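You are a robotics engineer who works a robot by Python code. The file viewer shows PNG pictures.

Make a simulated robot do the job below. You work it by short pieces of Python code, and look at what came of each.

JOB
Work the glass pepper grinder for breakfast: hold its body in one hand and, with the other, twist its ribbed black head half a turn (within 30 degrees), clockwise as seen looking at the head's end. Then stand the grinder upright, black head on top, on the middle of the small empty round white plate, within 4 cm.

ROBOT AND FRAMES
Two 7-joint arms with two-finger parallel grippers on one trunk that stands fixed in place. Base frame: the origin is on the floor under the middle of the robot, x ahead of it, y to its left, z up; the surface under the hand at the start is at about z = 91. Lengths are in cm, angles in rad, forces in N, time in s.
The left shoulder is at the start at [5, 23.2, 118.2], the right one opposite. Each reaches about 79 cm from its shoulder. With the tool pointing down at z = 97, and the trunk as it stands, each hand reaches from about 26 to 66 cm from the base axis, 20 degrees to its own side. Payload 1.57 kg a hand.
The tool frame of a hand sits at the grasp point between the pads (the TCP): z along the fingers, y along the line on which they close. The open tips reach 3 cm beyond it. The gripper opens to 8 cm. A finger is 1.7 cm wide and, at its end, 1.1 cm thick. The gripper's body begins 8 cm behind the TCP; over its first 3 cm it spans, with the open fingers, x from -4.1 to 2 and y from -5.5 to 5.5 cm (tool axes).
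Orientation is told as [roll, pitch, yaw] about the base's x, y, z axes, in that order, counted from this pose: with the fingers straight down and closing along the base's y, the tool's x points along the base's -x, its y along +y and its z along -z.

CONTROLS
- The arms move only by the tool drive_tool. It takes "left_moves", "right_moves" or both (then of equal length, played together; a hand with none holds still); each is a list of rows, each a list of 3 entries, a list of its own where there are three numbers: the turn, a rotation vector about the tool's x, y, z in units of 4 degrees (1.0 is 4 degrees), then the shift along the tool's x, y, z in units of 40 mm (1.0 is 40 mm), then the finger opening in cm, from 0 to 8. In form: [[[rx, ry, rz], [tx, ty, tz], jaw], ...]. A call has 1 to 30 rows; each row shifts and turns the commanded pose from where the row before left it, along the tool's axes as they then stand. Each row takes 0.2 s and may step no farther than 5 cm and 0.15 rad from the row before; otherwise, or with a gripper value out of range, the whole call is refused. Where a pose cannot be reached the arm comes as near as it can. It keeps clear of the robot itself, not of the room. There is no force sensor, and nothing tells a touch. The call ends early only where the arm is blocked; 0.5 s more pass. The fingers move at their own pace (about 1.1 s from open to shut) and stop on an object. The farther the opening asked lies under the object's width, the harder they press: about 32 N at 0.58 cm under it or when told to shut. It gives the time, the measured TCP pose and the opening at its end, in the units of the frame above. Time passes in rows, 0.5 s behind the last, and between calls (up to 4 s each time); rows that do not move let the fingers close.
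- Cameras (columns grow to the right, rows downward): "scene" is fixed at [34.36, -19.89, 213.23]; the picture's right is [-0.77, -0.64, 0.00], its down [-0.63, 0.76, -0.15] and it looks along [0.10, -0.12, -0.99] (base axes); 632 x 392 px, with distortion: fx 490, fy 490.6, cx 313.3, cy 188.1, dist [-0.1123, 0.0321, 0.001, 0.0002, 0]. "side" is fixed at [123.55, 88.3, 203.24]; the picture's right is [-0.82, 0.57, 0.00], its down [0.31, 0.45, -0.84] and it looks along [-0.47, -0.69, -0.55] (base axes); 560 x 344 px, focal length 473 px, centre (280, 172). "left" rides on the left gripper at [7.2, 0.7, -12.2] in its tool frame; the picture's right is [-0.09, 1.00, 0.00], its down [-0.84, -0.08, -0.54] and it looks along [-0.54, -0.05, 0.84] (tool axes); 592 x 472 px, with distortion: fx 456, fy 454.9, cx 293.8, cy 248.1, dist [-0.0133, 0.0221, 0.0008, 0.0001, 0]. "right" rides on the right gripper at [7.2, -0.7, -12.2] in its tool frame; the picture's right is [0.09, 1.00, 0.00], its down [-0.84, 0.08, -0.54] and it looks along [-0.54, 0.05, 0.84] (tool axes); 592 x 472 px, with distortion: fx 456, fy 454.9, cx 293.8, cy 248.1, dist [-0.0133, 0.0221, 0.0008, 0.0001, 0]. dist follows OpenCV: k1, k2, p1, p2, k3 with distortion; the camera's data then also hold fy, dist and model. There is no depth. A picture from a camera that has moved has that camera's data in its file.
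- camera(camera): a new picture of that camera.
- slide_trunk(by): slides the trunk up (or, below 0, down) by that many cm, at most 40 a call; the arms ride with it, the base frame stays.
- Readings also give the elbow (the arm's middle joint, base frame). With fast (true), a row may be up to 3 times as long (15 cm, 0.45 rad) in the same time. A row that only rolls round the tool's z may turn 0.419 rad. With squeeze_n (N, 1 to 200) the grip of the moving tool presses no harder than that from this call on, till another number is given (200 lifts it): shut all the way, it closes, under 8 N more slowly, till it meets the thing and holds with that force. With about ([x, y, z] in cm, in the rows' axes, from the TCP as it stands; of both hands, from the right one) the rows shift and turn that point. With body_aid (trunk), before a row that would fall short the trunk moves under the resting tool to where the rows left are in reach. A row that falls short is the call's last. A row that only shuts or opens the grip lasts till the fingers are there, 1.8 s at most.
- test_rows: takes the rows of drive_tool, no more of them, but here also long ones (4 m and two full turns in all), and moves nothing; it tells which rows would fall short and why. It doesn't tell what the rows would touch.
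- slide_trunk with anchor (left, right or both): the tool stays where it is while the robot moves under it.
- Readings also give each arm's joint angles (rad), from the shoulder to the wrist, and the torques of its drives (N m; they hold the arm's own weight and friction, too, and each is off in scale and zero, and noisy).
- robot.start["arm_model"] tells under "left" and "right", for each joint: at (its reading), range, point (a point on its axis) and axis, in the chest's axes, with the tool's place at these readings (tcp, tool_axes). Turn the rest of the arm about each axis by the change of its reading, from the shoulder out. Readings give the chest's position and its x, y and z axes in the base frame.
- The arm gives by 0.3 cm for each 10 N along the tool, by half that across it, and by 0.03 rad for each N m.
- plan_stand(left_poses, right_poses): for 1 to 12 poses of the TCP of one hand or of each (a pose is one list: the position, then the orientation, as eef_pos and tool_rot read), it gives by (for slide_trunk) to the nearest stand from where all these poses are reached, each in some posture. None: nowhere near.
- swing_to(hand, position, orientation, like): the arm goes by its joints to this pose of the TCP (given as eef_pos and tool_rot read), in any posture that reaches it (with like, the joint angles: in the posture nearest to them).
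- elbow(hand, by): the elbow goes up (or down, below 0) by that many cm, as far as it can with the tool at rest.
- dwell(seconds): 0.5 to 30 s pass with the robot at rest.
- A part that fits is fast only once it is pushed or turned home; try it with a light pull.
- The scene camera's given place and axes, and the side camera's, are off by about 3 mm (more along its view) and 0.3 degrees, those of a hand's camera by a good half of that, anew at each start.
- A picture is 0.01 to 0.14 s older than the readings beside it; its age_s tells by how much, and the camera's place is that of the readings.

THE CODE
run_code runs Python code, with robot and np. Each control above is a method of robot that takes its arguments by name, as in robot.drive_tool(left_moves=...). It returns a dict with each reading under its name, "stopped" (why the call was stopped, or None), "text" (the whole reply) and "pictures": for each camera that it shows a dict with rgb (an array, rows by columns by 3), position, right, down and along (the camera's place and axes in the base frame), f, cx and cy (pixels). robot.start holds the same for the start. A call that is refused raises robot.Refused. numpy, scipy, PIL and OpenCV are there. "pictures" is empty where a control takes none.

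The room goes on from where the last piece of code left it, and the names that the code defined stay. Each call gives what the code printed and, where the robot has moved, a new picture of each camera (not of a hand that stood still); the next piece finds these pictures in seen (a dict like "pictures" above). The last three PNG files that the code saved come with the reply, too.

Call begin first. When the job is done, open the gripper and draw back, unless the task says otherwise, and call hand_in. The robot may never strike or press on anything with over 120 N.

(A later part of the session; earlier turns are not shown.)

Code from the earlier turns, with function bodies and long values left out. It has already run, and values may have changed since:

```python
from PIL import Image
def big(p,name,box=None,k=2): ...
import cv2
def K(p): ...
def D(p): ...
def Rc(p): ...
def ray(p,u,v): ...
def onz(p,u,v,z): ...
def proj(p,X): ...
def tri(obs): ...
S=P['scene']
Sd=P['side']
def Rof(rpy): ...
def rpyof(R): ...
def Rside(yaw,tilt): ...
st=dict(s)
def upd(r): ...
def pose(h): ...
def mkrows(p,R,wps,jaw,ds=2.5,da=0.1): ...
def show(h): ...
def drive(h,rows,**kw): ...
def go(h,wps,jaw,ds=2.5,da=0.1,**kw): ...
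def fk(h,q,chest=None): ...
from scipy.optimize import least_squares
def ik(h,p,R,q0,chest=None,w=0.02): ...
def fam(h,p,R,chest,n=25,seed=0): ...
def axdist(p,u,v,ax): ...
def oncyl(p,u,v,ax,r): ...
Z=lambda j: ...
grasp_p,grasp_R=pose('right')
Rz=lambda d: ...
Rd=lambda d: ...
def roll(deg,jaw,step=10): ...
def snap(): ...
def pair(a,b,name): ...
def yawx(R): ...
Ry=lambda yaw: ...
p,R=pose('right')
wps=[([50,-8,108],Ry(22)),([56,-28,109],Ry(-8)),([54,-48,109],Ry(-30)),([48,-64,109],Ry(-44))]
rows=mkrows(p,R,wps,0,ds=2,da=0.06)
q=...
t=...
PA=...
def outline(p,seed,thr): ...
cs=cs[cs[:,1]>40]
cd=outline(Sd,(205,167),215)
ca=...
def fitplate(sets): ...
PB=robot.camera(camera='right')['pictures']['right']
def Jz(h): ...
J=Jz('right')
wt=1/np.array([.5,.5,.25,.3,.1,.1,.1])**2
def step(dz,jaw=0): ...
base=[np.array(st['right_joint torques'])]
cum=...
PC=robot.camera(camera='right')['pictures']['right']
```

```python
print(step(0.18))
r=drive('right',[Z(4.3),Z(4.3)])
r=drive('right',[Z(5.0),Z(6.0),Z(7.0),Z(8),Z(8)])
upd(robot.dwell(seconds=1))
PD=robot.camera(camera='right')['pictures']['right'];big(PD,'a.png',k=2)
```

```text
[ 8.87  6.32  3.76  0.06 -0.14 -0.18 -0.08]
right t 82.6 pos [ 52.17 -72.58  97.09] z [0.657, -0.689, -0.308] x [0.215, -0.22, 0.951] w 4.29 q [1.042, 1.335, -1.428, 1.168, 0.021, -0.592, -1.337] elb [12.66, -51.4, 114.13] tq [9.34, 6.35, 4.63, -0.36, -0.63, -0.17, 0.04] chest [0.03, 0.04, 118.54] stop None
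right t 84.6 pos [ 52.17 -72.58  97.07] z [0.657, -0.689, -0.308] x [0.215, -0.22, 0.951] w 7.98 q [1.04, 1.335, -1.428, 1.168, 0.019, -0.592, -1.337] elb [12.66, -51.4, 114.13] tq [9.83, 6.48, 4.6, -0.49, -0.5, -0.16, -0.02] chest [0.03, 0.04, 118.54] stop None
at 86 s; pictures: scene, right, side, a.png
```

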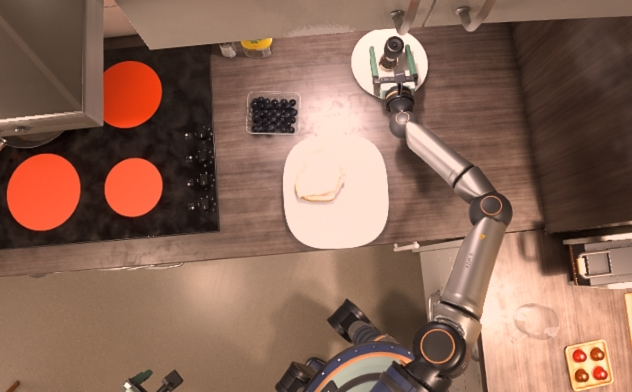

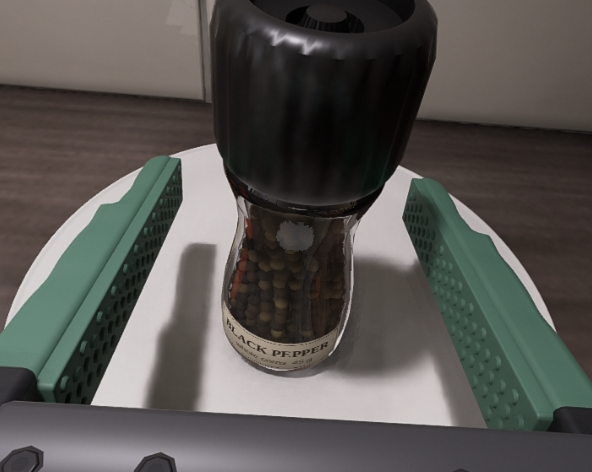

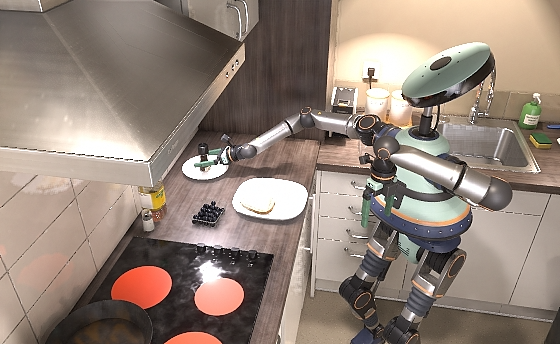

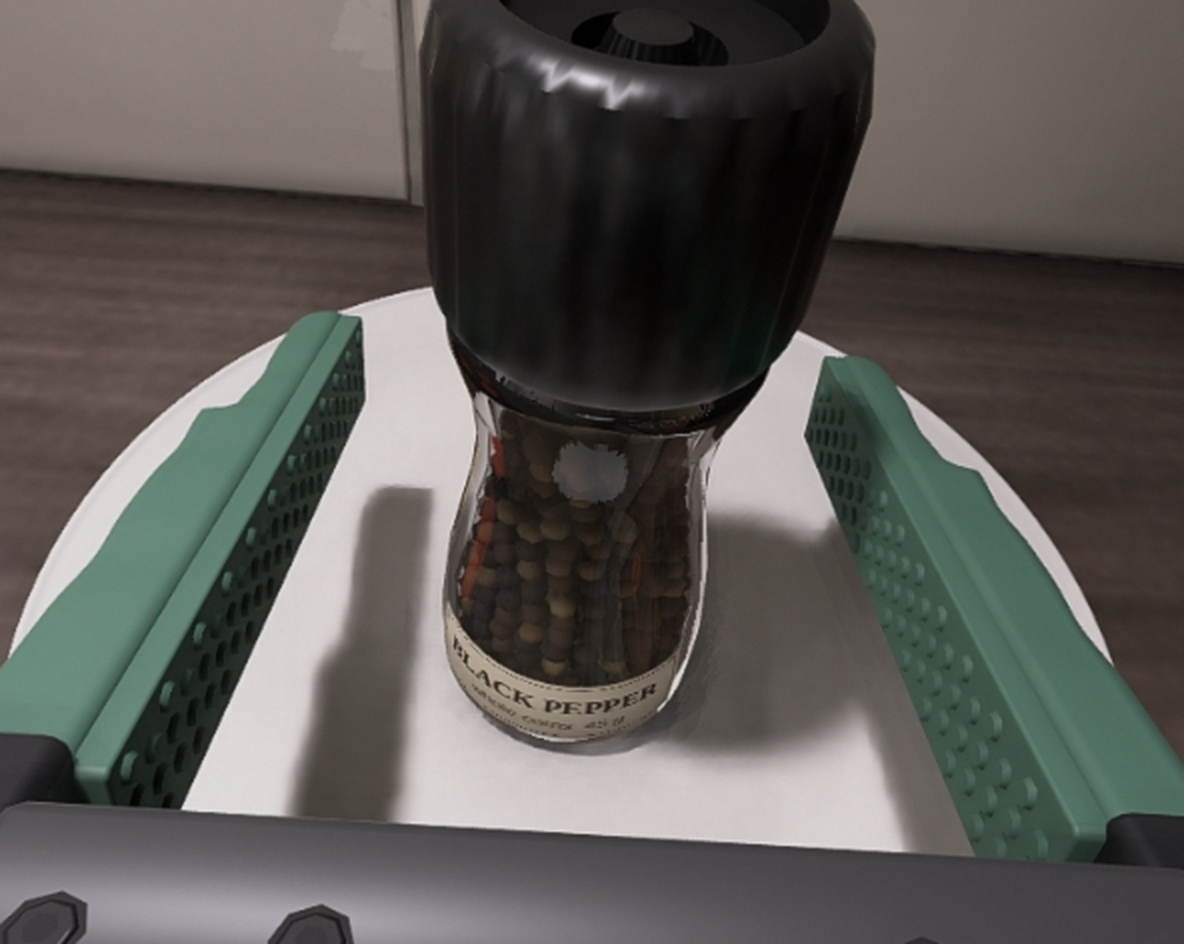

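```python
p,R=pose('right')
wps=[(p-10*R[:,2]+[0,0,2],R),([44,-56,112],R)]
rows=mkrows(p,R,wps,8,ds=1.2)
t=robot.test_rows(right_moves=rows)['text'];print(t)
if 'every row' in t: r=drive('right',rows)
PE0=robot.camera(camera='right')['pictures']['right']
upd(robot.dwell(seconds=5))
PE=robot.camera(camera='right')['pictures']['right'];big(PE,'a.png',k=2.5)
SE=robot.camera(camera='scene')['pictures']['scene'];SdE=robot.camera(camera='side')['pictures']['side']
print('change in 5 s',np.abs(PE['rgb'].astype(float)-PE0['rgb']).mean())
W=Image.new('RGB',(1264,1568));W.paste(Image.fromarray(S['rgb']).resize((1264,784),Image.LANCZOS),(0,0));W.paste(Image.fromarray(SE['rgb']).resize((1264,784),Image.LANCZOS),(0,784));W.save('b.png')
big(SdE,'c.png',(160,110,290,200),k=9)
```

```text
every row is in reach
right t 90.2 pos [ 43.99 -55.98 111.84] z [0.657, -0.689, -0.308] x [0.215, -0.22, 0.951] w 7.98 q [1.152, 1.682, -1.168, 2.15, 0.347, -1.288, -1.63] elb [3.83, -52.71, 119.3] tq [6.31, 3.72, 5.12, -0.26, -0.88, 0.04, -0.03] chest [-0.05, 0.09, 117.95] stop None
change in 5 s 11.695572558787601
at 95 s; pictures: scene, right, side, a.png, b.png, c.png
```

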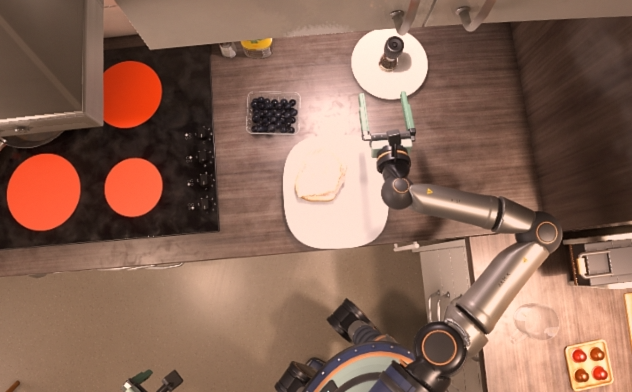

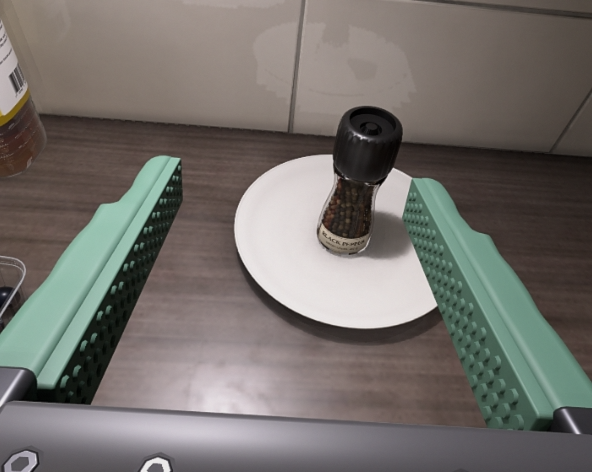

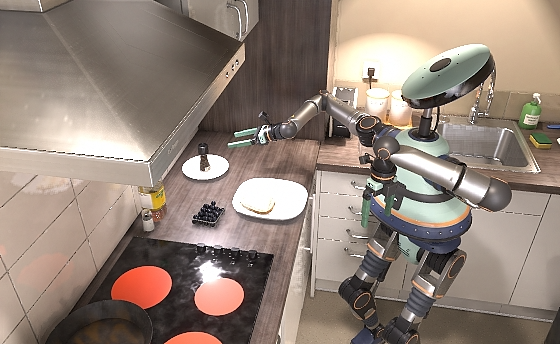

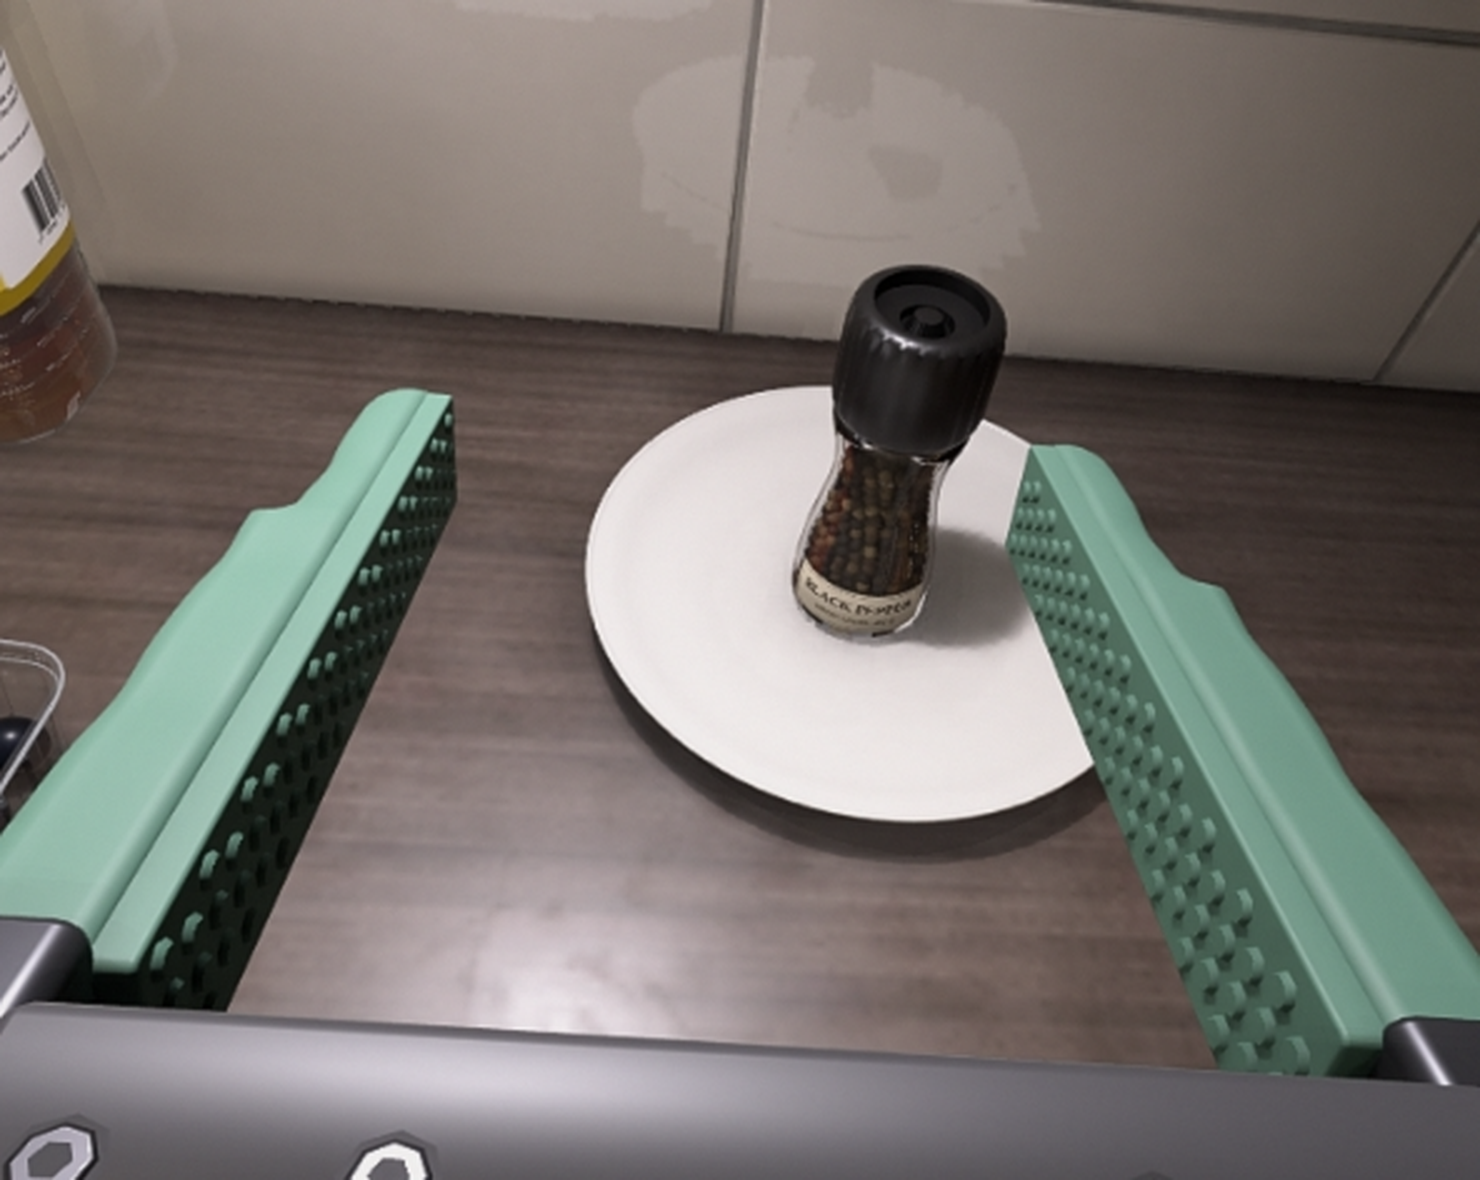

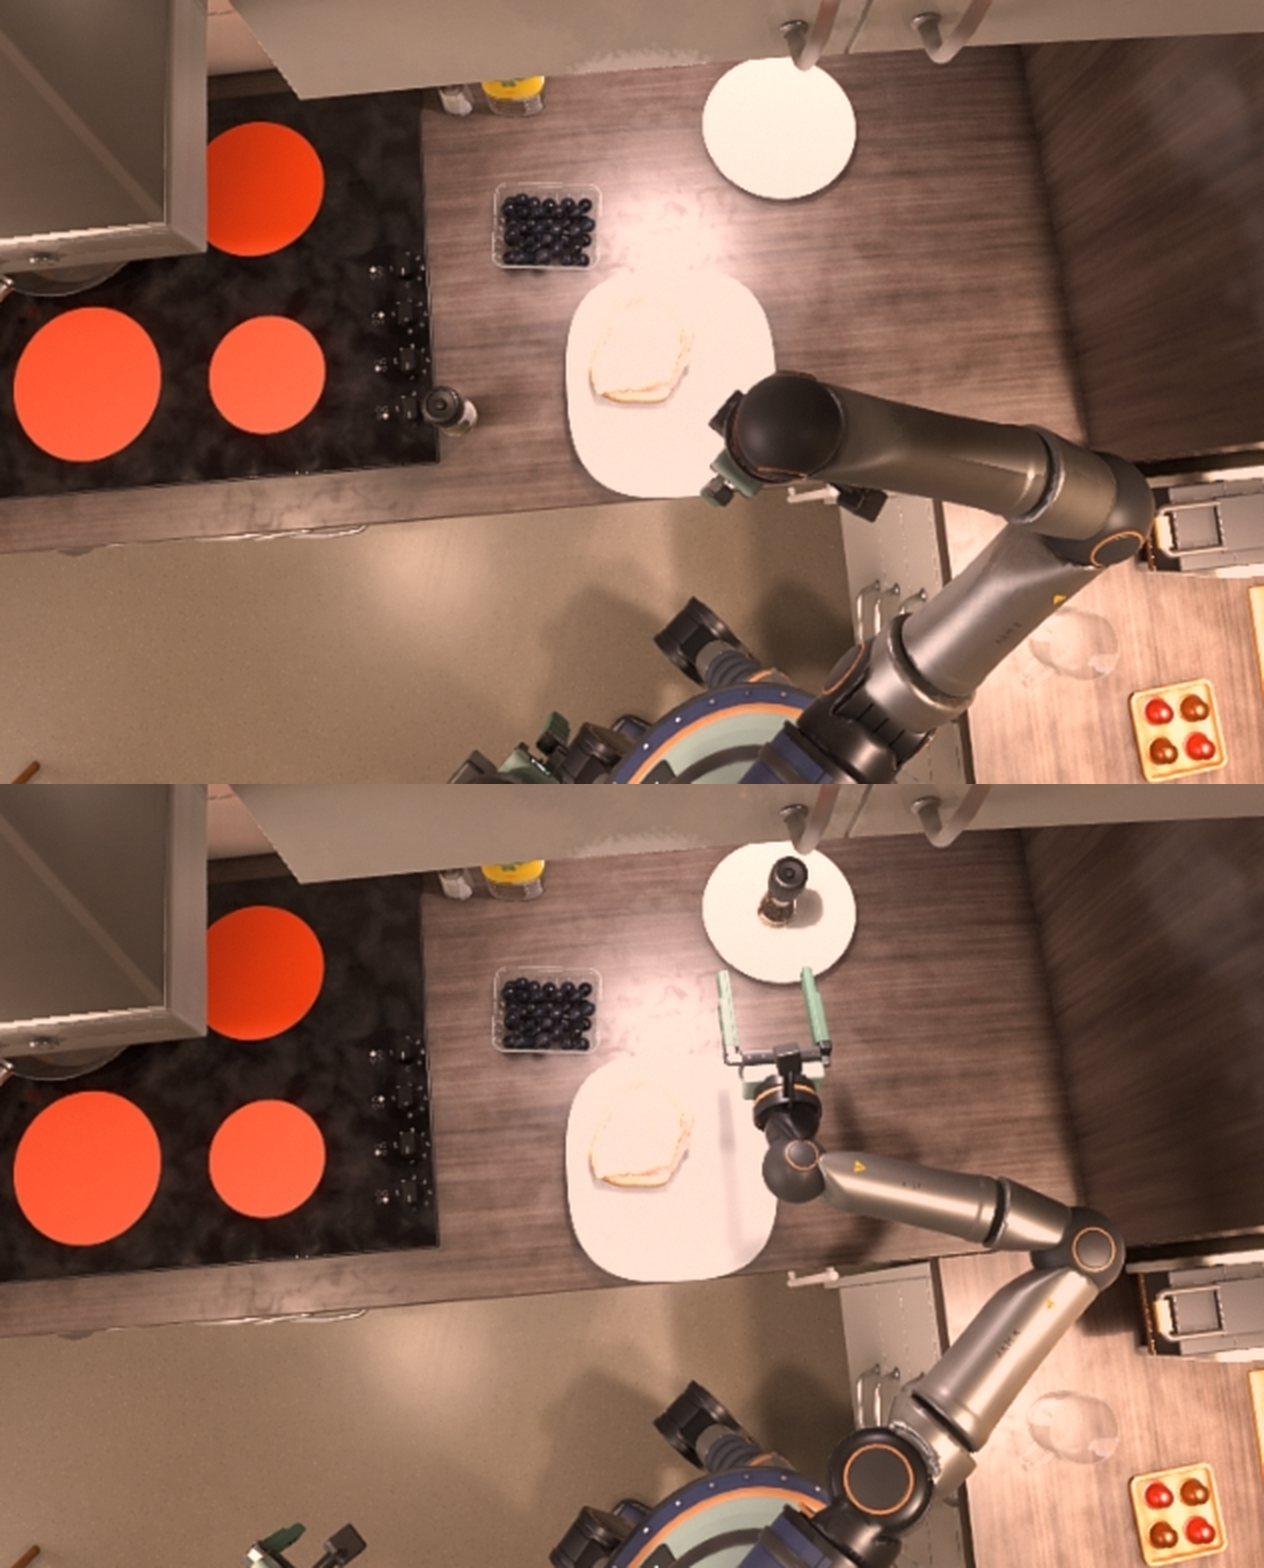

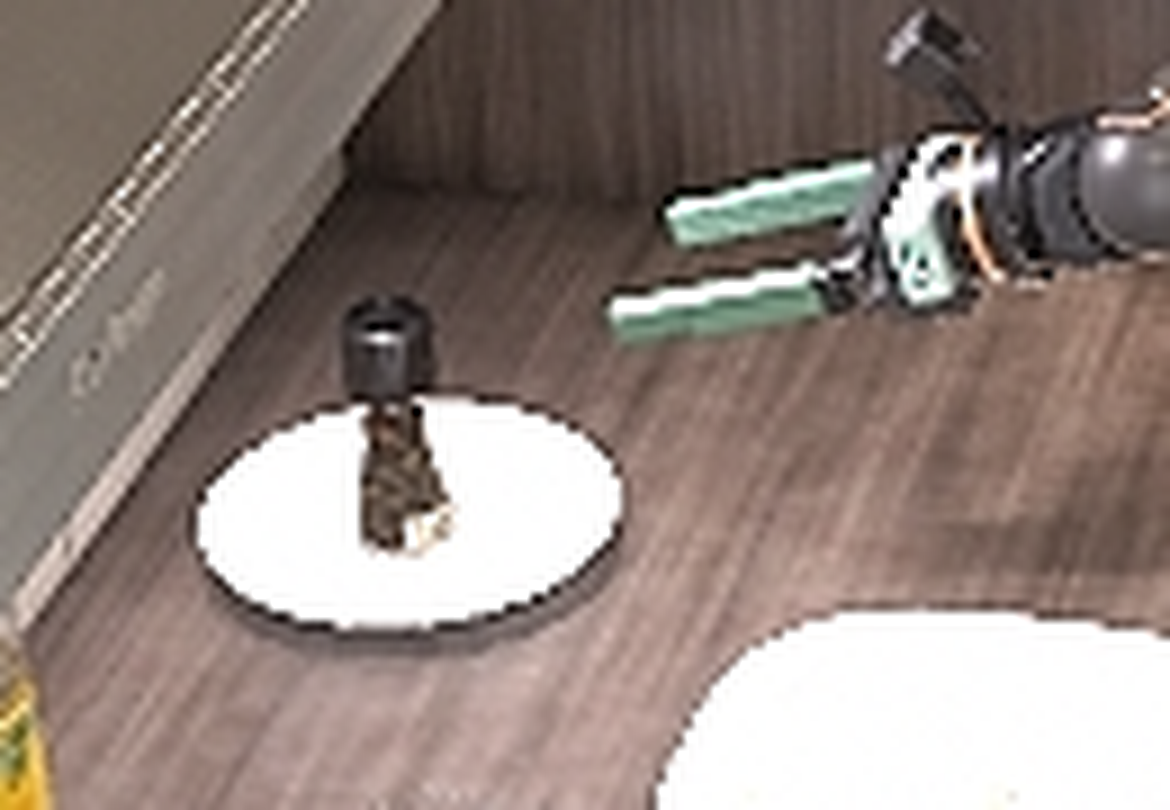

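```python
upd(robot.dwell(seconds=4))
PF=robot.camera(camera='right')['pictures']['right']
gr=lambda p:cv2.cvtColor(np.asarray(p['rgb']),cv2.COLOR_RGB2GRAY)
tpl=gr(PE)[100:262,312:405]
for n,x in (('PE0',PE0),('PE',PE),('PF',PF)):
    m=cv2.matchTemplate(gr(x),tpl,cv2.TM_CCOEFF_NORMED);print(n,cv2.minMaxLoc(m)[1],cv2.minMaxLoc(m)[3],'mean brightness',gr(x).mean().round(1))
top=tri([(PE,927/2.5,316/2.5),(SE,394.7,44),(SdE,160+385/9,110+320/9)]);print('top',top)
ce=np.array([(586,570),(600,505),(650,442),(730,400),(810,385),(1010,433),(610,660),(680,740),(780,797),(900,821),(1000,808),(1085,770)])/2.5
pl_=fitplate([(S,cs),(Sd,cd),(PE,ce)]);print('plate',pl_,'offset',np.linalg.norm(top[0][:2]-pl_[0][:2]))
```

```text
PE0 0.9984597563743591 (312, 100) mean brightness 104.6
PE 1.0 (312, 100) mean brightness 116.3
PF 0.999809980392456 (312, 100) mean brightness 111.4
top (array([ 52.55, -72.74, 103.44]), [0.22, 0.28, 0.07])
plate (array([ 52.29, -72.56,  93.17,   9.8 ]), np.float64(0.2616229069274799)) offset 0.3206880386946687
at 99 s; pictures: scene, side
```

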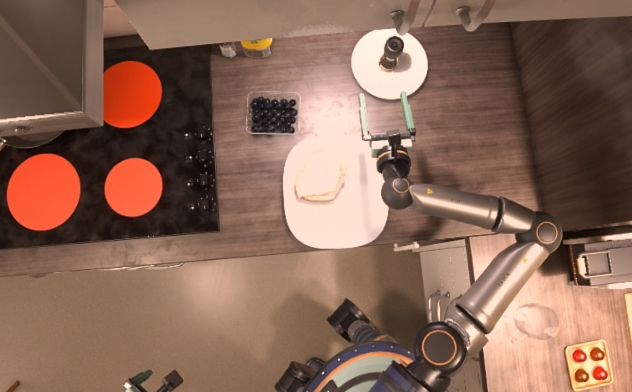

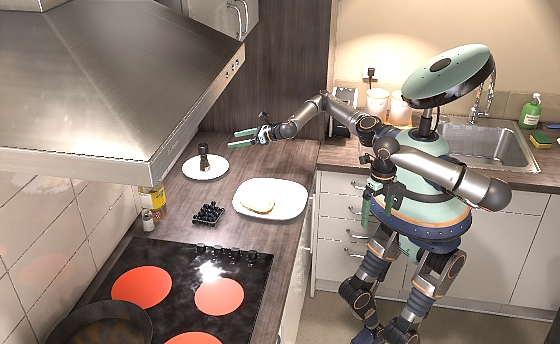

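Request:
hand_in()

```text
Handed in.
```

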